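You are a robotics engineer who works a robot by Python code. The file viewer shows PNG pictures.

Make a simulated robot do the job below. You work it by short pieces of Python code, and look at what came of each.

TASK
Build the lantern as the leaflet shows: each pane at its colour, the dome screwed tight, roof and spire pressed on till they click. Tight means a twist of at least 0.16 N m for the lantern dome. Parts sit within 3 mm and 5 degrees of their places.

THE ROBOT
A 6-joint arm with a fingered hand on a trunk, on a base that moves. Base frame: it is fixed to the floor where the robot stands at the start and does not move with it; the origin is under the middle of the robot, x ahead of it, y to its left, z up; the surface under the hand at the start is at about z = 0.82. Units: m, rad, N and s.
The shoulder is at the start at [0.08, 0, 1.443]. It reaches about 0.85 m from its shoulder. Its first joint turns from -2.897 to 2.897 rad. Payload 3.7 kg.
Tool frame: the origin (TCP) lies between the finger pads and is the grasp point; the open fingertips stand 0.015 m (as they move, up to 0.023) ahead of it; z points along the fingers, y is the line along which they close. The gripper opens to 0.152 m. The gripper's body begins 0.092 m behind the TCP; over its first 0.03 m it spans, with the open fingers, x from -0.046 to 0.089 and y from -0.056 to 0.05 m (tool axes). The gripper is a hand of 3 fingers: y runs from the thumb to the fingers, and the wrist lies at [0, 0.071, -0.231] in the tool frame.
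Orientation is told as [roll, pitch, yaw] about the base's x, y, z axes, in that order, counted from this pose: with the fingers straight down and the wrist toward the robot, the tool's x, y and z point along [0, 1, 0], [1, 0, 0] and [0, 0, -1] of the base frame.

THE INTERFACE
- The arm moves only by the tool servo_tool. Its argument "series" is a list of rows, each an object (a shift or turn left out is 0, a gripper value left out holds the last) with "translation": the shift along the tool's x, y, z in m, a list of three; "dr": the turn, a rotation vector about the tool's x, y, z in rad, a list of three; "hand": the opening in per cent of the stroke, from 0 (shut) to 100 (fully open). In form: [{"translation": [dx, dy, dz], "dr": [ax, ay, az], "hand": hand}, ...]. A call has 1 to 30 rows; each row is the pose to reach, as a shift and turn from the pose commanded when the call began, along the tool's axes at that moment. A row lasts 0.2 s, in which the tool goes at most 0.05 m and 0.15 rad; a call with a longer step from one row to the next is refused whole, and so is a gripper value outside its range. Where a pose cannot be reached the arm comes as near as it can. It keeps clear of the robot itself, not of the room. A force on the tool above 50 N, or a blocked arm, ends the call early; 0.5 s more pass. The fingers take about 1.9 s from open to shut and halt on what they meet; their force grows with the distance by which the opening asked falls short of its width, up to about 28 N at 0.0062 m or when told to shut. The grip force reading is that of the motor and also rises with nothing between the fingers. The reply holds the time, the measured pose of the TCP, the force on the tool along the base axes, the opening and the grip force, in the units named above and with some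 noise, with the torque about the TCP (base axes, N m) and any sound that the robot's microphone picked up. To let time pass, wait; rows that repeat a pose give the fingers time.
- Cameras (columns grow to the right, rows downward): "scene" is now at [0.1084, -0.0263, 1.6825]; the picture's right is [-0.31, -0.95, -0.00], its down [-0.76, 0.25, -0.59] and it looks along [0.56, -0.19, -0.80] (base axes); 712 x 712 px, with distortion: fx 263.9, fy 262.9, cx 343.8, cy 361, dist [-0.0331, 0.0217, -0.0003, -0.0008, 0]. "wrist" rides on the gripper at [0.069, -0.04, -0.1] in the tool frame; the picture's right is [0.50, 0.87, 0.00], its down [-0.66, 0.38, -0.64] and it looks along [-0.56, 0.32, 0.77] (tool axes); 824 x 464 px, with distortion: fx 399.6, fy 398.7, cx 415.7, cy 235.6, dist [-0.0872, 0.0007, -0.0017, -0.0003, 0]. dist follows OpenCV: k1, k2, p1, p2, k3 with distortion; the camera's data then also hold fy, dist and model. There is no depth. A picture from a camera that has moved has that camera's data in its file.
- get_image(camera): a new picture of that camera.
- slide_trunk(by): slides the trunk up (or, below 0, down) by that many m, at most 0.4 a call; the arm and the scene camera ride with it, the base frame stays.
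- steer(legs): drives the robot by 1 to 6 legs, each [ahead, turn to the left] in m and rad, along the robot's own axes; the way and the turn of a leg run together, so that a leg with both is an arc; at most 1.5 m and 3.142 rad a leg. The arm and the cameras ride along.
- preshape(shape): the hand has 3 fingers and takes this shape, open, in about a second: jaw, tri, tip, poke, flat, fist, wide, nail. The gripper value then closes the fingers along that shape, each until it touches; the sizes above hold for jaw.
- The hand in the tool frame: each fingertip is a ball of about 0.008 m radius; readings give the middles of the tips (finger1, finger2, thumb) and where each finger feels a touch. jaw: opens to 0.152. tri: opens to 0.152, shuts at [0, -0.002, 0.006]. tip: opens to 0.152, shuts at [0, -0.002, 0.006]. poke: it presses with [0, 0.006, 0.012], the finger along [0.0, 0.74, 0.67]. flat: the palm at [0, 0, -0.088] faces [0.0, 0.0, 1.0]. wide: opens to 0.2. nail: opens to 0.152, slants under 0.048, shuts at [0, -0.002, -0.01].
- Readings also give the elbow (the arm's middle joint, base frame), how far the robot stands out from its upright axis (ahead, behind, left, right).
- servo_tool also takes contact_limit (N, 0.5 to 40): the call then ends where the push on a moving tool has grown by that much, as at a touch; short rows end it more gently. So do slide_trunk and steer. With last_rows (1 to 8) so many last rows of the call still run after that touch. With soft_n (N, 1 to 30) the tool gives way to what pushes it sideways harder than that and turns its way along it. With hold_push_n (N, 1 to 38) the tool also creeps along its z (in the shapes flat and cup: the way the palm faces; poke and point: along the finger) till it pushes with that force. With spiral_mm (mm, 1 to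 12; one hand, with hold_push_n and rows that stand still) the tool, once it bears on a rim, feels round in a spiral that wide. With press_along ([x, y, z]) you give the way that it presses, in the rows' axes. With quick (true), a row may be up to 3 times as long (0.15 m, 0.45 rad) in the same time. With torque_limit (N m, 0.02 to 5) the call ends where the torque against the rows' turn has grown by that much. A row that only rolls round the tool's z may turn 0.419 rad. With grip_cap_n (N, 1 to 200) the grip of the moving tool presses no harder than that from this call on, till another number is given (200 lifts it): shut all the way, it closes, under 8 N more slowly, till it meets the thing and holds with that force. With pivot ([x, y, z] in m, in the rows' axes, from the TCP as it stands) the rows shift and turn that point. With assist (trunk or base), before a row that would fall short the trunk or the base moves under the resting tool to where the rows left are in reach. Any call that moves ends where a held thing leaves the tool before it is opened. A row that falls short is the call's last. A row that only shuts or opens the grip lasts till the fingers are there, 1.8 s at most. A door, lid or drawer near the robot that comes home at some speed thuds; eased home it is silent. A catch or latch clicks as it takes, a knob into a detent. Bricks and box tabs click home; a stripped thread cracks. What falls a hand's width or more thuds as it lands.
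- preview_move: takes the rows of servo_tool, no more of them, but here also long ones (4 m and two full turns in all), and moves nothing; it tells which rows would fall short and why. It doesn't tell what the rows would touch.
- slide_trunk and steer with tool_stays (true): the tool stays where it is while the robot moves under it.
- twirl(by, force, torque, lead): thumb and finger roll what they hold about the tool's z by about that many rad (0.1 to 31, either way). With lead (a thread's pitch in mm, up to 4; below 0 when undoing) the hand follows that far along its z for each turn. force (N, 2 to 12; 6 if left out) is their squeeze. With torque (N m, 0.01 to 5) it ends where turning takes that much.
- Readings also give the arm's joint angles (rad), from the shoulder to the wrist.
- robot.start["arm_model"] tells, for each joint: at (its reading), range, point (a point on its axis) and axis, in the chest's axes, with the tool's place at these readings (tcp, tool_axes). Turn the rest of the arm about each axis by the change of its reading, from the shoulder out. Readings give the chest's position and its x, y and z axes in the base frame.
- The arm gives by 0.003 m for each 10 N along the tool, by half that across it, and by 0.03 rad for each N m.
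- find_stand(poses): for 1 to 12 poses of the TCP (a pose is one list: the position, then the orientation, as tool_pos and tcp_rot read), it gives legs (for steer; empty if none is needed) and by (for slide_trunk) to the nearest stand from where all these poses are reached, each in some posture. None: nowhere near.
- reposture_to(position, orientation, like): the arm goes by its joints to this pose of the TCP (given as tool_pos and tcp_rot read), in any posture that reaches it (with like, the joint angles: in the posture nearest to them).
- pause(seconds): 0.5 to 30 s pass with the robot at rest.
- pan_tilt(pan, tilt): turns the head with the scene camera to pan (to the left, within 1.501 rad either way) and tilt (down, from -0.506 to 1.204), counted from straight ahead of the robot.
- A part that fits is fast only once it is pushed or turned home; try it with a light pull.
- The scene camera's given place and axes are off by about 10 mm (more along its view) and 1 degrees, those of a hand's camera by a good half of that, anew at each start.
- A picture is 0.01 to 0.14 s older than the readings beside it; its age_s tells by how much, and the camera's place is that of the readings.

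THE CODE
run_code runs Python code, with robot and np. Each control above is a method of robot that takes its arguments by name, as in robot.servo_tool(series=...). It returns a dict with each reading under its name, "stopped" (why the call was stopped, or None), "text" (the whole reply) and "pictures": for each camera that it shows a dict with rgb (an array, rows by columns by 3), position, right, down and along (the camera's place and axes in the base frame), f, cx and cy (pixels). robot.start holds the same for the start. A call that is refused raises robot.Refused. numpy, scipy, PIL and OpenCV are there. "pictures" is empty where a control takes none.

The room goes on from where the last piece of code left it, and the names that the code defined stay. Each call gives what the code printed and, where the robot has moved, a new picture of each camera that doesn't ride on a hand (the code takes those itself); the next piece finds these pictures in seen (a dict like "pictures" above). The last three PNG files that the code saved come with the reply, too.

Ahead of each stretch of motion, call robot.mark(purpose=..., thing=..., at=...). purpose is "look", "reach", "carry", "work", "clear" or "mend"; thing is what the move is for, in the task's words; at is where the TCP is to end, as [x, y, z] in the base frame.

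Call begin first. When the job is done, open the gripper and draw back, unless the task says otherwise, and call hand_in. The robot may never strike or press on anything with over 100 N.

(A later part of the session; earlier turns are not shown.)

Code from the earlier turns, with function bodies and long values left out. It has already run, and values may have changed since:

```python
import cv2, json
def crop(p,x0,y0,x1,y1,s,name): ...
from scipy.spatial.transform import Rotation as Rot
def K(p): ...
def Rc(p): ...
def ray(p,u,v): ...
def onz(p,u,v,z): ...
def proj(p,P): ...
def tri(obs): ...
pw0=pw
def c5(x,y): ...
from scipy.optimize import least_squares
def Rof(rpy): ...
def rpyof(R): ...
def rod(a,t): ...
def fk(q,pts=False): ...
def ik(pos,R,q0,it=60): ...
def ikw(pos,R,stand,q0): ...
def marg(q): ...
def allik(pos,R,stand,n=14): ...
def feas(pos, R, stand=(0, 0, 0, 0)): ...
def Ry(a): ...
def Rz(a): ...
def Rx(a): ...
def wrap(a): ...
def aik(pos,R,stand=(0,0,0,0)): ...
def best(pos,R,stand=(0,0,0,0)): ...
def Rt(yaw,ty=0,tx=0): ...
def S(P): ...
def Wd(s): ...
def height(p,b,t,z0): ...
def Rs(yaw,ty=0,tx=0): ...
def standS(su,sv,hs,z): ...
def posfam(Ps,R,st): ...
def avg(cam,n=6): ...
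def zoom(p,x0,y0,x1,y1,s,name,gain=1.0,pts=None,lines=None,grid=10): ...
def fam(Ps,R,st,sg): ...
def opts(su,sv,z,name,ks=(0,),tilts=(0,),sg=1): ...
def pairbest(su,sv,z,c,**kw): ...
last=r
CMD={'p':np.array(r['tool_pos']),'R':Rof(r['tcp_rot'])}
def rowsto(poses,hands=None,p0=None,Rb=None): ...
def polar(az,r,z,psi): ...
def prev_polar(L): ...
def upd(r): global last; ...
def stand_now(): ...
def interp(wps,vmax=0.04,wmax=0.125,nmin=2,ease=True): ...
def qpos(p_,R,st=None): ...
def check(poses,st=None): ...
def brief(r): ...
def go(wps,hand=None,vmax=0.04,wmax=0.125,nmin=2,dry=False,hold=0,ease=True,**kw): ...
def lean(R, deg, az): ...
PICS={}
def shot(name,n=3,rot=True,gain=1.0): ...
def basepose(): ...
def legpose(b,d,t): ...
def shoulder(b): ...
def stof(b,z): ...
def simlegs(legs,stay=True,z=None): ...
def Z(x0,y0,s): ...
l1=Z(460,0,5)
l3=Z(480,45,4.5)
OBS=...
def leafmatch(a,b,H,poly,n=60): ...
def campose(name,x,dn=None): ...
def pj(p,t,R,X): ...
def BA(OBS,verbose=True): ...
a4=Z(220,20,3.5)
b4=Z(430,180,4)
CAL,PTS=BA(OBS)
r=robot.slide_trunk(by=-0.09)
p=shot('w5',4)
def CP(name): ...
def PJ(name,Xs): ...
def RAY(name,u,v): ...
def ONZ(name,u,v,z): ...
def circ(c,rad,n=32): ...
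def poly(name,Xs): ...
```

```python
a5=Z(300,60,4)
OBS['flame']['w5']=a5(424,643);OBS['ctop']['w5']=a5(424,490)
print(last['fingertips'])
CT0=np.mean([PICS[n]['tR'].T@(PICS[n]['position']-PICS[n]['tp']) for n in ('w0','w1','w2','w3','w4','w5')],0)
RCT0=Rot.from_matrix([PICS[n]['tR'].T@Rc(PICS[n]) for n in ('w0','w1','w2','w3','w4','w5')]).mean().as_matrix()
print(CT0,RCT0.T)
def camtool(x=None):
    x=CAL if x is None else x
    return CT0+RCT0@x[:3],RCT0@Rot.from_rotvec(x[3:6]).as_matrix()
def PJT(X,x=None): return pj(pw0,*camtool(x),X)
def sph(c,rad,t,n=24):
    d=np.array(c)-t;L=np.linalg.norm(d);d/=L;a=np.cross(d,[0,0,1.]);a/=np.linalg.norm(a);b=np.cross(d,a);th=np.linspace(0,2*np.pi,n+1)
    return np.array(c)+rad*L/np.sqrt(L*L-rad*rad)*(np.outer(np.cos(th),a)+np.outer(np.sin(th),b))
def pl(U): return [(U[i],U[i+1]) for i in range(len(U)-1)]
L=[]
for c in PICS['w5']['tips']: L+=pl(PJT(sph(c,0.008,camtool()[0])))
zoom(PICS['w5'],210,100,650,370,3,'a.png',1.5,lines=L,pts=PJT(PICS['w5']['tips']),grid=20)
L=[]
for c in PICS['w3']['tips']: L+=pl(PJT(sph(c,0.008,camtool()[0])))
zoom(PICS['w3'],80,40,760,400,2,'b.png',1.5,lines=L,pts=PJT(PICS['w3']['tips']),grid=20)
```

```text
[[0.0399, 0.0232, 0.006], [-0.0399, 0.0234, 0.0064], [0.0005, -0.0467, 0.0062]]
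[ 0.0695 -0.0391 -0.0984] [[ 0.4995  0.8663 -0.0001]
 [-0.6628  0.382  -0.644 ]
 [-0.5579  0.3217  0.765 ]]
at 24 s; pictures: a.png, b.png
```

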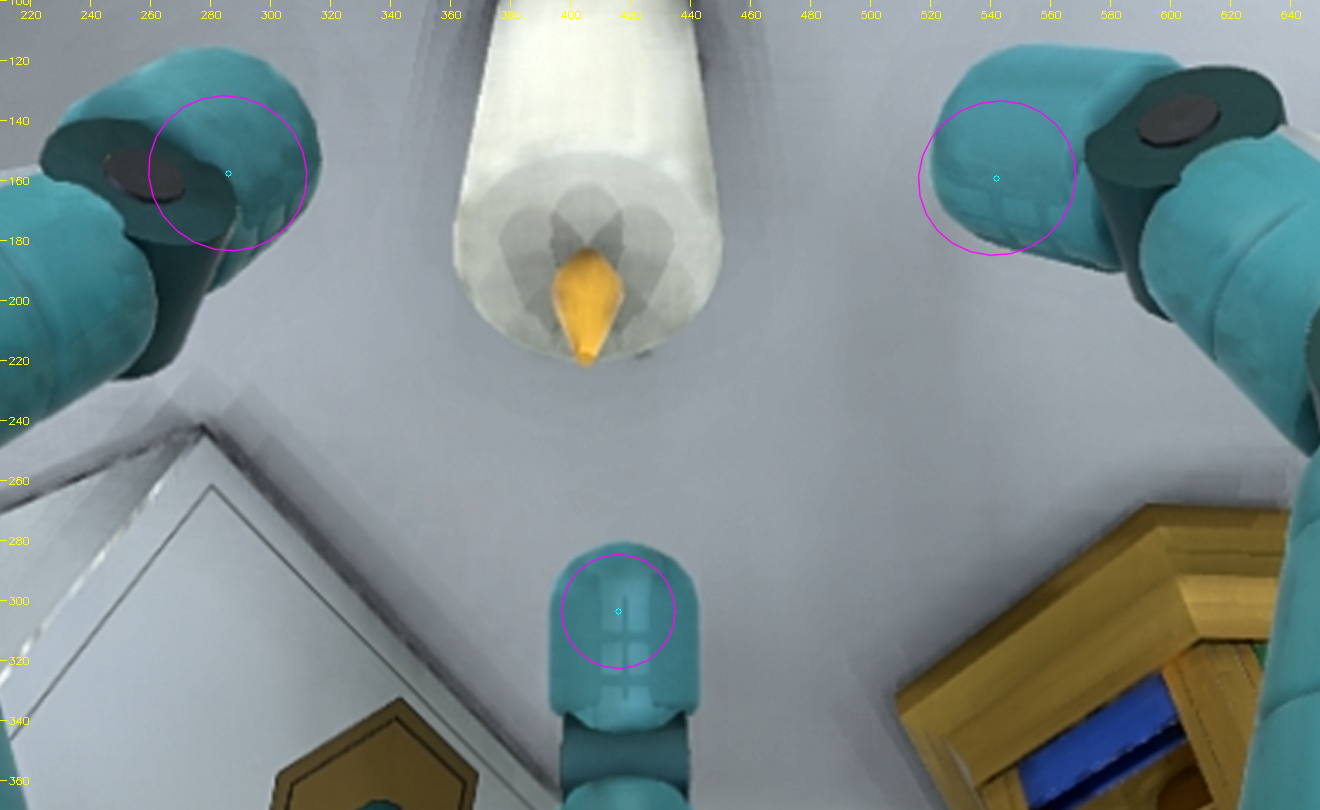

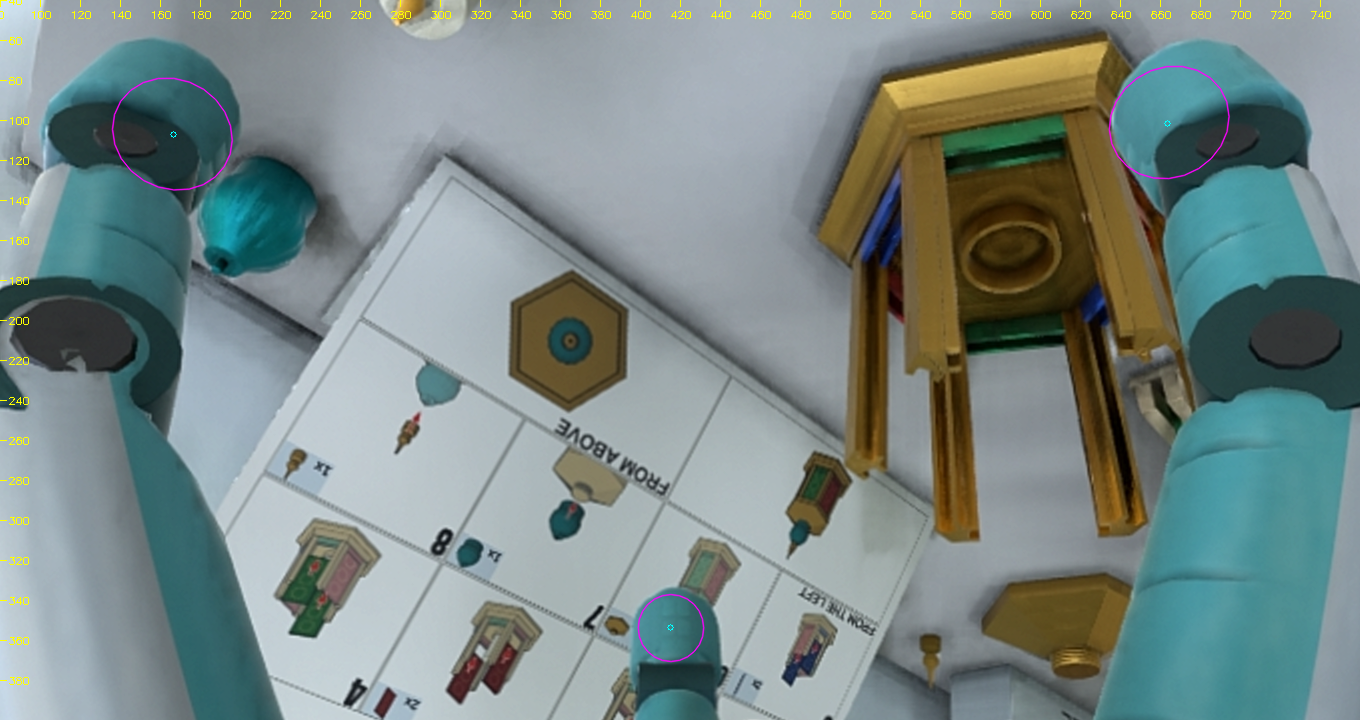

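```python
CT0=np.array([0.0693,-0.04,-0.0995]); 
_al=np.array([-0.6428*0.866,0.6428*0.5,0.766]);_ri=np.array([0.5,0.866,0]);RCT0=Rot.from_matrix(np.array([_ri,np.cross(_al,_ri),_al]).T).as_matrix()
def toolof(p): R=Rc(p)@RCT0.T; return np.array(p['position'])-R@CT0,R
for n in ('w0','w1','w2','w3','w4','w5'):
    t,R=toolof(PICS[n]); print(n,S(t),S(t)-S(PICS[n]['tp']),Rot.from_matrix(R@PICS[n]['tR'].T).as_rotvec())
EXTRA=[]
def fingerres(x):
    out=[]
    for rr in (0.046,0.084):
        U=PJT(np.array([[0.866*rr,0.5*rr,0.006],[-0.866*rr,0.5*rr,0.006],[0,-rr,0.006]]),x)
        out+=[(U[1,0]-418.0)/0.7,((U[0,0]+U[2,0])/2-418.3)/1.0,(U[0,1]-U[2,1])/2.0]
    return np.array(out)
def BA(OBS,verbose=True,sp=0.0005,sr=0.0015):
    names=sorted({n for o in OBS.values() for n in o}); pts=list(OBS)
    X0=[tri([(PICS[n],*uv) for n,uv in OBS[k].items()])[0] for k in pts]
    x0=np.r_[CAL,np.zeros(6*len(names)),np.ravel(X0)]
    def res(x):
        out=[x[0:3]/0.004,x[3:6]/0.007,x[6:9]/0.008,x[9:12]/0.012,fingerres(x)]
        cp={}
        for i,n in enumerate(names):
            dn=x[12+6*i:18+6*i]; out+=[dn[:3]/sp,dn[3:]/sr]; cp[n]=campose(n,x,dn)
        X=x[12+6*len(names):].reshape(-1,3)
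        for j,k in enumerate(pts):
            for n,uv in OBS[k].items(): out.append((pj(PICS[n],*cp[n],X[j])[0]-uv)/0.5)
        return np.concatenate(out)
    s=least_squares(res,x0,loss='soft_l1',x_scale=0.003); x=s.x
    C=np.linalg.inv(s.jac.T@s.jac); sd=np.sqrt(np.diag(C))
    print('cal',x[:12],'\nsd',sd[:12],'cost',s.cost)
    X=x[12+6*len(names):].reshape(-1,3)
    if verbose:
        for i,n in enumerate(names): print(n,x[12+6*i:18+6*i])
        for j,k in enumerate(pts):
            print(k,S(X[j]),sd[12+6*len(names):].reshape(-1,3)[j],max(np.abs(pj(PICS[n],*campose(n,x,x[12+6*names.index(n):18+6*names.index(n)]),X[j])[0]-uv).max() for n,uv in OBS[k].items()).round(1))
    return x[:12],dict(zip(pts,X))
f5=Z(210,100,3)
OBS['lfin']['w5']=f5(212,486);OBS['baseBR']['w5']=f5(897,692); del OBS['ctop']['w4']
CAL,PTS=BA(OBS)
```

```text
w0 [ 0.4687 -0.3739  1.0939] [ 0.0006  0.0004 -0.0008] [-0.0022 -0.0005 -0.0015]
w1 [ 0.602  -0.3177  1.084 ] [ 0.0009  0.0015 -0.0007] [-0.0016  0.0002 -0.    ]
w2 [ 0.6417 -0.3342  1.0642] [-0.0007  0.0003 -0.0024] [ 0.0025 -0.0018  0.0004]
w3 [ 0.6442 -0.3304  1.0633] [ 0.0013  0.0023 -0.0015] [ 0.0023 -0.0014 -0.0018]
w4 [ 0.7338 -0.4035  1.0058] [-0.0008 -0.0002  0.    ] [ 0.0017 -0.0022  0.0003]
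w5 [ 0.7342 -0.4036  0.9158] [-0.      0.0007 -0.0001] [ 0.001   0.0008 -0.0003]
cal [-0.0014  0.0013 -0.009  -0.0015  0.0026  0.0026  0.0045  0.0038 -0.0062
 -0.0113  0.0109 -0.005 ] 
sd [0.0005 0.0018 0.0019 0.0028 0.0026 0.002  0.0086 0.0082 0.0091 0.0075
 0.0073 0.0053] cost 24.25678904505117
s1 [-0.     -0.      0.     -0.0001  0.0002 -0.    ]
w0 [ 0.0002  0.0002  0.0001  0.0002 -0.0007  0.0005]
w1 [-0.0003 -0.0004 -0.0001 -0.0001  0.0003 -0.0005]
w3 [ 0.0002 -0.      0.0003 -0.0009 -0.0011  0.0004]
w4 [ 0.      0.0002 -0.0004 -0.0008  0.0008 -0.0002]
w5 [-0.      0.     -0.      0.0013  0.0001 -0.0004]
flame [ 0.7372 -0.4072  0.9165] [0.0006 0.0006 0.0025] 0.6
ctop [ 0.7373 -0.4078  0.894 ] [0.0006 0.0006 0.0026] 0.5
lfin [ 0.8576 -0.3533  0.8331] [0.0011 0.0009 0.0029] 0.4
lfout [ 0.8562 -0.3623  0.8247] [0.0012 0.0009 0.003 ] 0.4
lfc [ 0.8753 -0.2528  0.8651] [0.0014 0.0011 0.0029] 0.2
dometop [ 0.9632 -0.4233  0.8816] [0.0065 0.0024 0.0052] 0.2
lfmid [ 0.9018 -0.3523  0.9079] [0.0016 0.001  0.0029] 0.3
lfLin [0.8493 0.0444 0.8353] [0.0024 0.0027 0.0033] 0.1
cup [ 0.665  -0.1575  0.8657] [0.002  0.0021 0.0038] 0.3
baseR [ 0.6682 -0.2442  0.8289] [0.0007 0.0009 0.0026] 0.4
lfTL [0.9951 0.0588 1.0871] [0.006  0.0034 0.0033] 0.1
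lfTR [ 0.9979 -0.3586  1.09  ] [0.0066 0.0019 0.0032] 0.4
spiretip [0.9905 0.2539 0.869 ] [0.0072 0.0058 0.005 ] 0.5
baseBR [ 0.7458 -0.1973  0.8254] [0.0009 0.0011 0.0028] 4.2
at 24 s; pictures: none, as the robot has not moved
```

```python
del OBS['baseBR']
def sync():
    p=robot.get_image(camera='wrist')['pictures']['wrist']; CMD['p'],CMD['R']=toolof(p); return S(CMD['p'])
def hpct(w): return 100*w/0.152
def grip(h,n=1,**kw):
    r=robot.servo_tool(series=[{'hand':float(h)}]*n,**kw); keep=dict(CMD); upd(r); CMD.update(keep); brief(r); print(r['fingertips']); return r
print(sync())
r=go([(Wd([0.7373,-0.4075,0.888]),Rs(125))],hand=hpct(0.052),vmax=0.012)
print(sync())
r=grip(0,grip_cap_n=14)
p=shot('w6',3)
```

```text
[ 0.7342 -0.4036  0.9158]
t 25.7 stop None | S [ 0.7383 -0.4096  0.8882] rpy [  0.11   0.11 125.19] F [-0.9, -0.1, 0.1] T [0.0, -0.02, 0.02] w 0.051 g 0.0 q [-1.03, 0.951, 0.0, 0.501, -0.428, -0.866, -2.449] chest [0.1791, -0.068, 1.3536]
    joints allow a turn about the tool's z of: [0.175, -0.349]
[ 0.7376 -0.4078  0.888 ]
t 27.2 stop None | S [ 0.7362 -0.409   0.8868] rpy [  0.11   0.   125.13] F [0.1, 0.8, 1.0] T [0.01, 0.02, 0.01] w 0.0299 g 9.4 q [-1.028, 0.944, 0.0, 0.513, -0.424, -0.871, -2.454] chest [0.1794, -0.0684, 1.3536]
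    mean force: [-0.03, 0.18, 0.18]
    touch: [[0.0139, 0.0087, 0.0062], [-0.0166, 0.0095, 0.0062], [-0.0013, -0.0158, 0.005]]
    joints allow a turn about the tool's z of: [0.175, -0.349]
[[0.0193, 0.0108, 0.0043], [-0.0216, 0.0117, 0.0057], [-0.0001, -0.022, 0.0049]]
at 27 s; pictures: scene, w6.png
```

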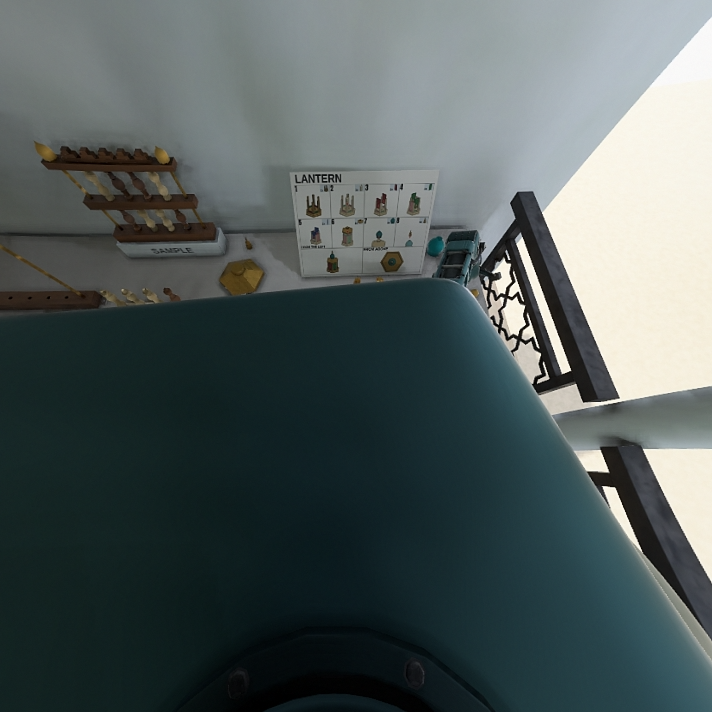

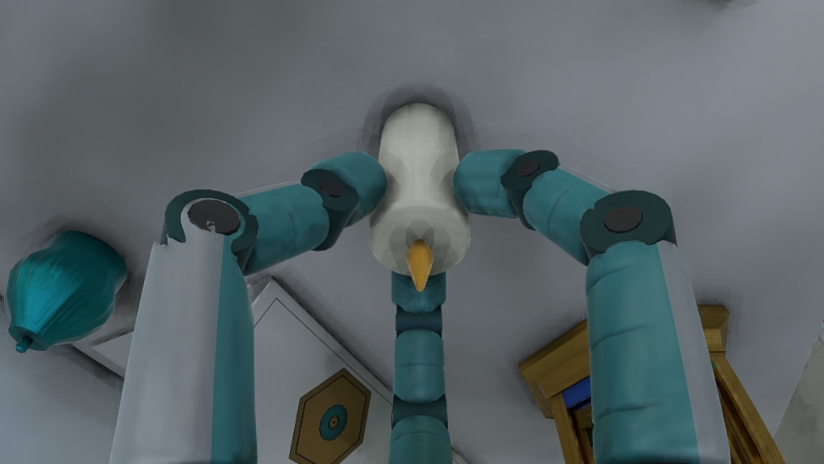

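```python
# frame model: side th (deg), radial r, tangential t, height z
def LP(m,th,r,t,z):
    a=np.radians(th+m['yaw']);return np.array([m['u']+r*np.cos(a)-t*np.sin(a),m['v']+r*np.sin(a)+t*np.cos(a),z])
M=dict(u=0.665,v=-0.1575,yaw=0.0,zt=0.965,r0=0.050,r1=0.0525,r2=0.0575,r3=0.060,a=0.0235,b=0.028,zf=0.85,zs=0.86,zc=0.865,rc=0.019,Rb=0.088,zb=0.829)
# (picture, pixel, side, r key, t key sign, z key)
LOBS=[('w3',l3(360,758),240,'r3','a',1,'zt'),('w3',l3(361,812),240,'r0','a',1,'zt'),('w3',l3(331,775),240,'r2','b',1,'zt'),('w3',l3(332,800),240,'r1','b',1,'zt'),
('w3',l3(716,720),240,'r3','a',-1,'zt'),('w3',l3(720,778),240,'r0','a',-1,'zt'),('w3',l3(748,733),240,'r2','b',-1,'zt'),('w3',l3(750,762),240,'r1','b',-1,'zt'),
('w3',l3(403,1192),60,'r3','a',-1,'zt'),('w3',l3(672,1184),60,'r3','a',1,'zt'),('w3',l3(380,1185),60,'r2','b',-1,'zt'),('w3',l3(695,1176),60,'r2','b',1,'zt'),
('w3',l3(318,281),240,'r3','a',1,'zf'),('w3',l3(591,234),240,'r3','a',-1,'zf'),('w3',l3(324,331),240,'r3','a',1,'zs'),('w3',l3(597,282),240,'r3','a',-1,'zs'),
('w3',l3(375,775),60,'r3','a',-1,'zs'),('w3',l3(598,753),60,'r3','a',1,'zs'),
('w1',l1(347,723),240,'r3','a',1,'zt'),('w1',l1(381,760),240,'r0','a',1,'zt'),('w1',l1(686,545),240,'r3','a',-1,'zt'),('w1',l1(716,590),240,'r0','a',-1,'zt'),
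('w1',l1(682,1077),60,'r3','a',-1,'zt'),('w1',l1(962,964),60,'r3','a',1,'zt'),('w1',l1(218,188),240,'r3','a',1,'zf'),('w1',l1(551,630),60,'r3','a',-1,'zs'),
('w4',b4(626,213),240,'r3','a',1,'zf'),('w4',b4(379,371),300,'r3','a',1,'zf'),('w4',b4(529,247),300,'r3','a',-1,'zf'),('w4',b4(497,602),60,'r3','a',-1,'zs'),
]
def fitL(M,LOBS,keys,extra=None):
    def res(x):
        m=dict(M);m.update(zip(keys,x));out=[]
        for n,uv,th,rk,tk,sg,zk in LOBS: out.append(PJ(n,LP(m,th,m[rk],sg*m[tk],m[zk]))[0]-uv)
        if extra: out+=extra(m)
        return np.concatenate(out)
    s=least_squares(res,[M[k] for k in keys],loss='soft_l1',f_scale=0.7,x_scale=[1 if k=='yaw' else 0.003 for k in keys])
    m=dict(M);m.update(zip(keys,s.x));print({k:round(float(v),4) for k,v in m.items()});print(np.round(s.fun.reshape(-1,2),1).tolist());return m
ex=lambda m:[PJ(n,[m['u'],m['v'],m['zc']])[0]-OBS['cup'][n] for n in ('w1','w3')]
M=fitL(M,LOBS,['u','v','yaw','zt','r0','r1','r2','r3','a','b','zf','zs','zc'],ex)
def lanlines(name,m,vert=True):
    L=[]
    for th in range(0,360,60):
        for sg in (1,-1):
            L+=poly(name,[LP(m,th,m['r3'],sg*m['r3']*0.5774,m['zt'])]+[LP(m,th,m[r],sg*m[t],m['zt']) for r,t in (('r3','a'),('r2','a'),('r2','b'),('r1','b'),('r1','a'),('r0','a'))]+[LP(m,th,m['r0'],sg*m['r0']*0.5774,m['zt'])])
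        if vert:
            for rk in ('r0','r3'): L+=poly(name,[LP(m,th,m[rk],s*m['a'],m['zs']) for s in (1,-1)])
    L+=poly(name,circ([m['u'],m['v'],m['zc']],m['rc']))
    return L
zoom(PICS['w3'],480,45,690,320,4.5,'a.png',1.7,grid=20,lines=lanlines('w3',M))
zoom(PICS['w1'],460,0,680,230,5,'b.png',1.7,grid=20,lines=lanlines('w1',M))
```

```text
{'u': 0.6663, 'v': -0.1547, 'yaw': 0.8203, 'zt': 0.9708, 'r0': 0.0498, 'r1': 0.0534, 'r2': 0.0587, 'r3': 0.0607, 'a': 0.0236, 'b': 0.0275, 'zf': 0.8511, 'zs': 0.8645, 'zc': 0.8627, 'rc': 0.019, 'Rb': 0.088, 'zb': 0.829}
[[-0.6, 1.2], [0.5, 0.5], [-0.3, 0.2], [0.2, 0.1], [0.8, 1.6], [-1.2, 0.8], [0.5, 0.4], [-0.6, -0.2], [0.4, 0.3], [0.0, 0.0], [0.5, 0.8], [0.3, 0.3], [0.1, 1.1], [0.0, 1.1], [-0.4, -0.8], [1.3, -0.3], [-0.0, 0.8], [-0.1, 0.9], [-1.1, -1.2], [-0.0, -0.5], [-1.6, -1.5], [-1.0, -0.6], [-0.0, -1.4], [-1.1, -0.5], [0.2, -0.1], [0.1, 0.1], [-0.5, -0.2], [1.4, -0.7], [1.3, -1.1], [-4.7, -0.4], [0.7, -0.4], [-0.4, 0.2]]
at 27 s; pictures: a.png, b.png
```

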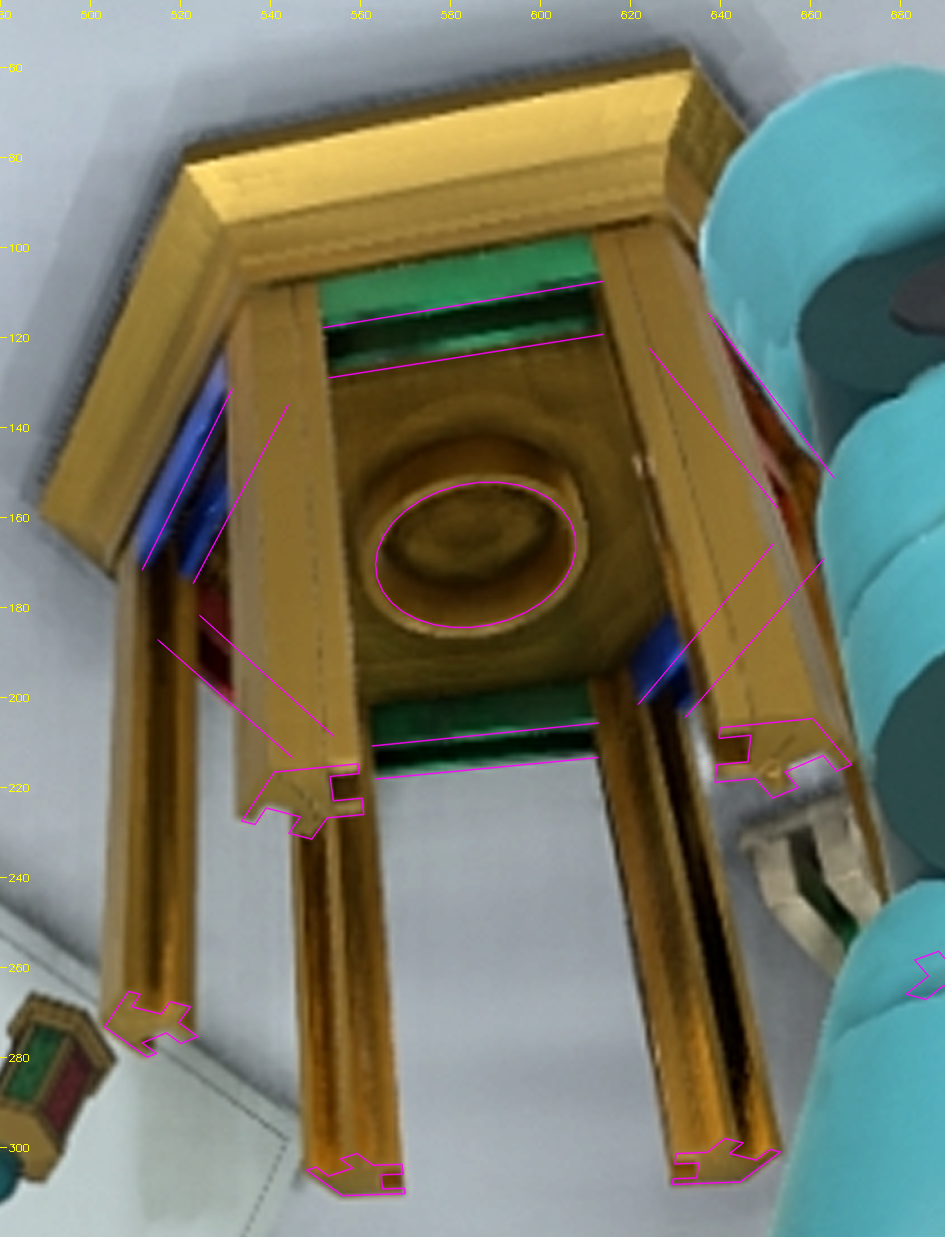

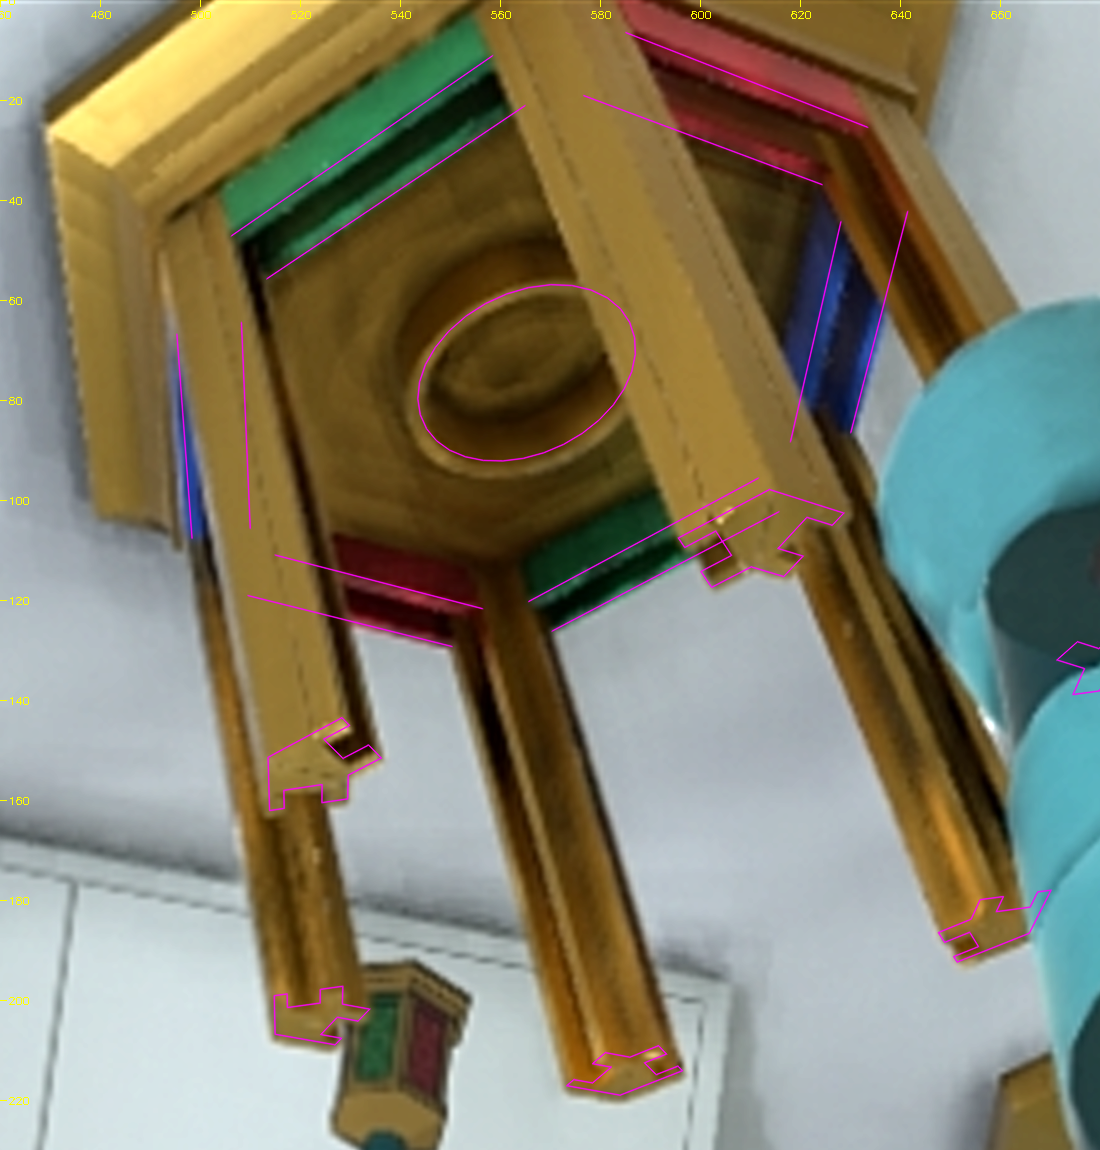

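```python
robot.mark(purpose='carry',thing='candle',at=Wd([M['u'],M['v'],0.917]).tolist())
r=robot.slide_trunk(by=0.124); upd(r); brief(r); print(sync())
wps=[(Wd([0.715,-0.32,1.054]),Rs(123)),(Wd([0.672,-0.19,1.056]),Rs(121)),(Wd([M['u'],M['v'],1.04]),Rs(120.8))]
print(check(interp(wps)))
r=go(wps,vmax=0.035)
p=shot('w7',4); print(S(toolof(p)[0]))
zoom(p,250,0,590,260,3.5,'a.png',1.5,grid=20,lines=lanlines('w7',M))
```

```text
t 29.2 stop None | S [ 0.7379 -0.4081  1.012 ] rpy [  0.11   0.   125.13] F [-0.5, -0.9, 0.0] T [0.01, 0.06, 0.0] w 0.0298 g 10.2 q [-1.03, 0.948, 0.0, 0.513, -0.424, -0.874, -2.454] chest [0.1793, -0.0692, 1.4768]
    touch: [[0.0143, 0.0082, 0.0043], [-0.0154, 0.0096, 0.006], [0.0002, -0.0158, 0.0067]]
[ 0.7374 -0.4069  1.0111]
0.51(6) 0.51(6) 0.53(6) 0.57(6) 0.48(5) 0.41(5) 0.37(5) 0.37(5)
t 31.6 stop None | S [ 0.6677 -0.1571  1.0389] rpy [ -0.11   0.   120.84] F [0.1, -0.3, -0.5] T [0.01, 0.01, -0.01] w 0.0294 g 9.5 q [-1.511, 0.459, 0.0, 1.567, -0.6, -1.63, -2.234] chest [0.1792, -0.0694, 1.4769]
    touch: [[0.0132, 0.0088, 0.0061], [-0.0158, 0.0093, 0.0054], [-0.0004, -0.0154, 0.0061]]
    joints allow a turn about the tool's z of: [0.698, -0.698]
[ 0.6664 -0.157   1.0377]
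at 32 s; pictures: scene, w7.png, a.png
```

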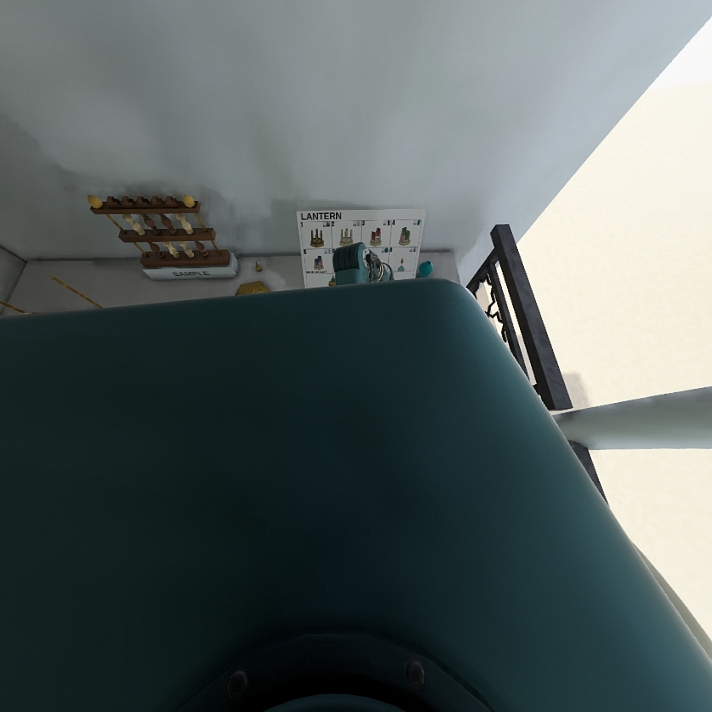

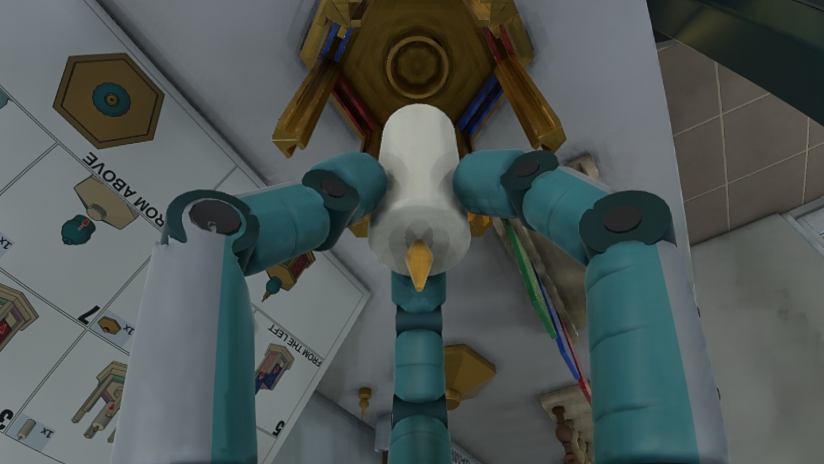

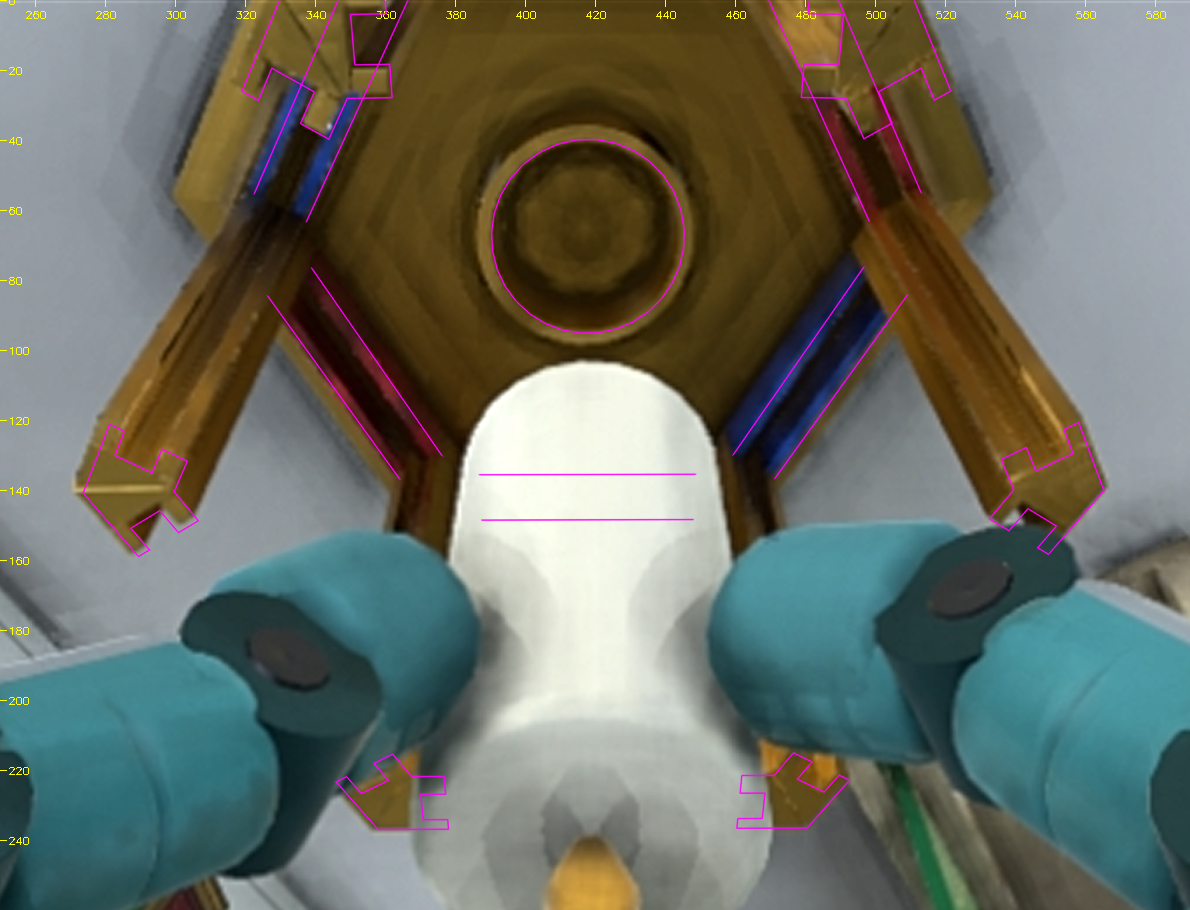

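```python
z7=Z(250,0,3.5)
def RAYT(u,v):
    t,R=camtool();x=cv2.undistortPointsIter(np.array([[[u,v]]],float),K(pw0),np.array(pw0['dist'],float),None,None,(3,100,1e-9))[0,0];d=R@np.array([x[0],x[1],1.]);return t,d/np.linalg.norm(d)
def ONZT(u,v,z): t,d=RAYT(u,v);return t+d*(z-t[2])/d[2]
def circfit(P,rad=None):
    P=np.array(P)[:,:2]
    f=(lambda x:np.linalg.norm(P-x[:2],axis=1)-x[2]) if rad is None else (lambda x:np.linalg.norm(P-x[:2],axis=1)-rad)
    s=least_squares(f,np.r_[P.mean(0),0.015][:3 if rad is None else 2]);return s.x,np.abs(s.fun).max()
arc=[z7(*q) for q in ((474,425),(500,392),(540,369),(590,361),(640,369),(680,392),(708,428))]
print('foot',circfit([ONZT(*q,0.066) for q in arc]),circfit([ONZT(*q,0.066) for q in arc],0.017))
top=[z7(*q) for q in ((411,835),(772,835),(592,718))]+[(419.5,277)]
print('top',circfit([ONZT(*q,-0.006) for q in top]))
cupo=[z7(*q) for q in ((476,234),(696,234),(586,124),(586,345))]
print('cup',circfit([ONZ('w7',*q,M['zc']) for q in cupo]))
```

```text
foot (array([-0.0008,  0.0011,  0.0177]), np.float64(0.00011650311114358783)) (array([-0.0001,  0.0007]), np.float64(0.00027431721745957774))
top (array([-0.0034,  0.002 ,  0.0167]), np.float64(0.0007317787728752349))
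cup (array([ 0.6665, -0.1549,  0.0216]), np.float64(2.665973366633781e-05))
at 32 s; pictures: none, as the robot has not moved
```

```python
print(sync())
r=go([(Wd([0.6666,-0.156,0.938]),Rs(120.8))],vmax=0.025)
p=shot('w8',4); print(S(toolof(p)[0]))
t,R=toolof(p); foot=[S(t+R@np.array([x,y,0.066])) for x,y,_ in circ([-0.0005,0.001,0],0.017)]
zoom(p,320,40,520,200,5,'a.png',1.6,grid=20,lines=poly('w8',circ([0.6665,-0.1549,M['zc']],0.0188))+poly('w8',foot))
```

```text
[ 0.6664 -0.157   1.0377]
t 33.1 stop None | S [ 0.6656 -0.1557  0.9404] rpy [ -0.11   0.   120.84] F [-0.3, -0.2, -0.1] T [0.0, 0.0, 0.01] w 0.0299 g 10.0 q [-1.513, 0.41, 0.0, 1.269, -0.616, -1.344, -2.033] chest [0.1793, -0.069, 1.4769]
    touch: [[0.013, 0.0088, 0.0059], [-0.0163, 0.009, 0.0058], [-0.0002, -0.0159, 0.0061]]
    joints allow a turn about the tool's z of: [1.396, -0.698]
[ 0.6651 -0.1535  0.9395]
at 33 s; pictures: scene, w8.png, a.png
```

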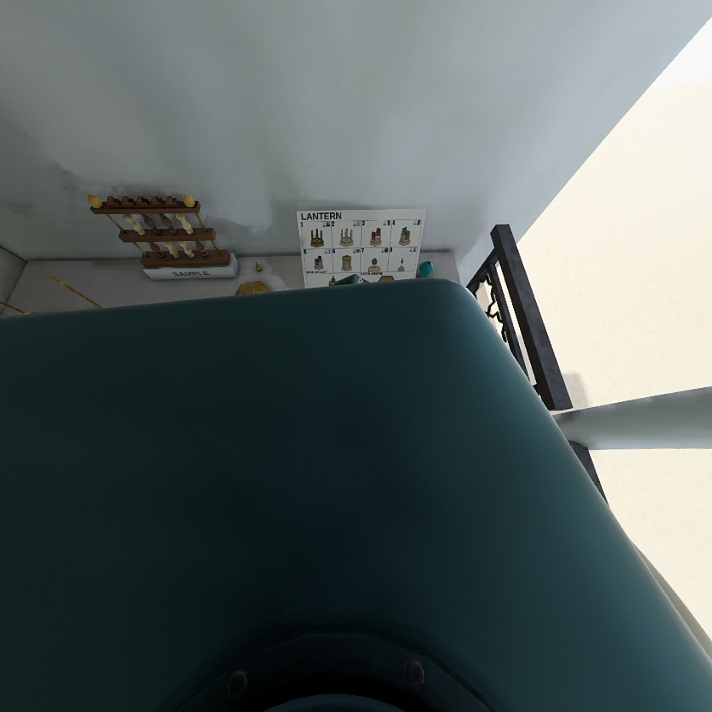

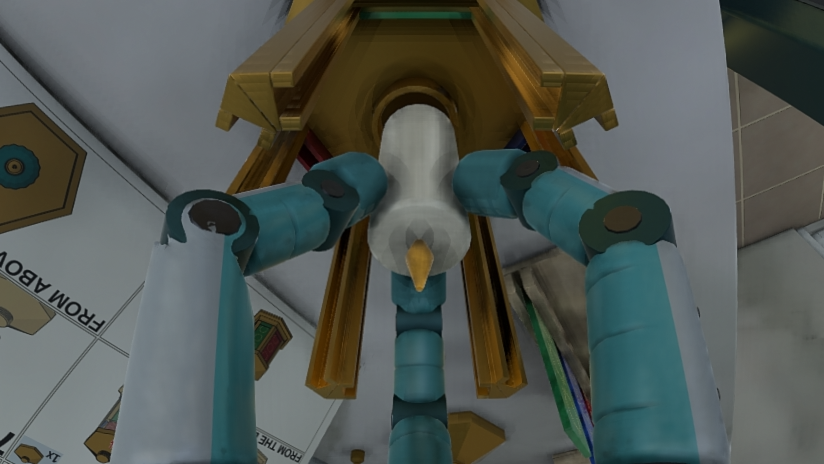

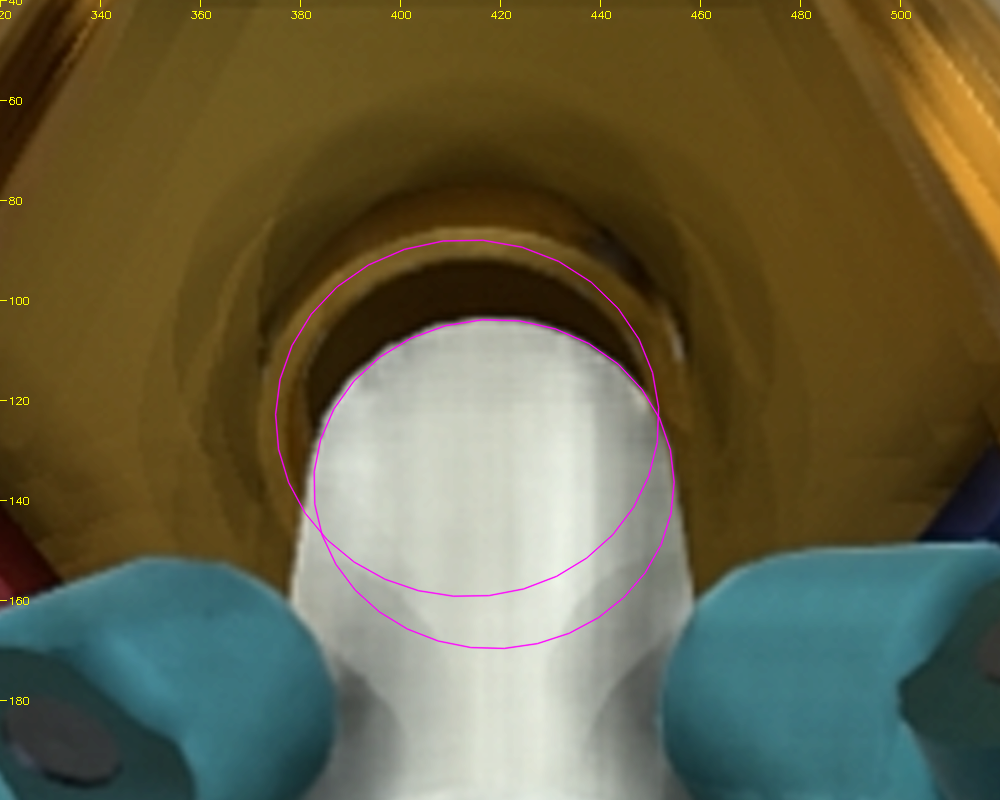

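```python
zoom(PICS['w8'],205,40,335,160,8,'a.png',1.7,grid=10)
zoom(PICS['w8'],505,40,635,160,8,'b.png',1.7,grid=10)
zoom(PICS['w8'],295,350,535,410,5.5,'c.png',1.9,grid=10)
```

```text
at 33 s; pictures: a.png, b.png, c.png
```

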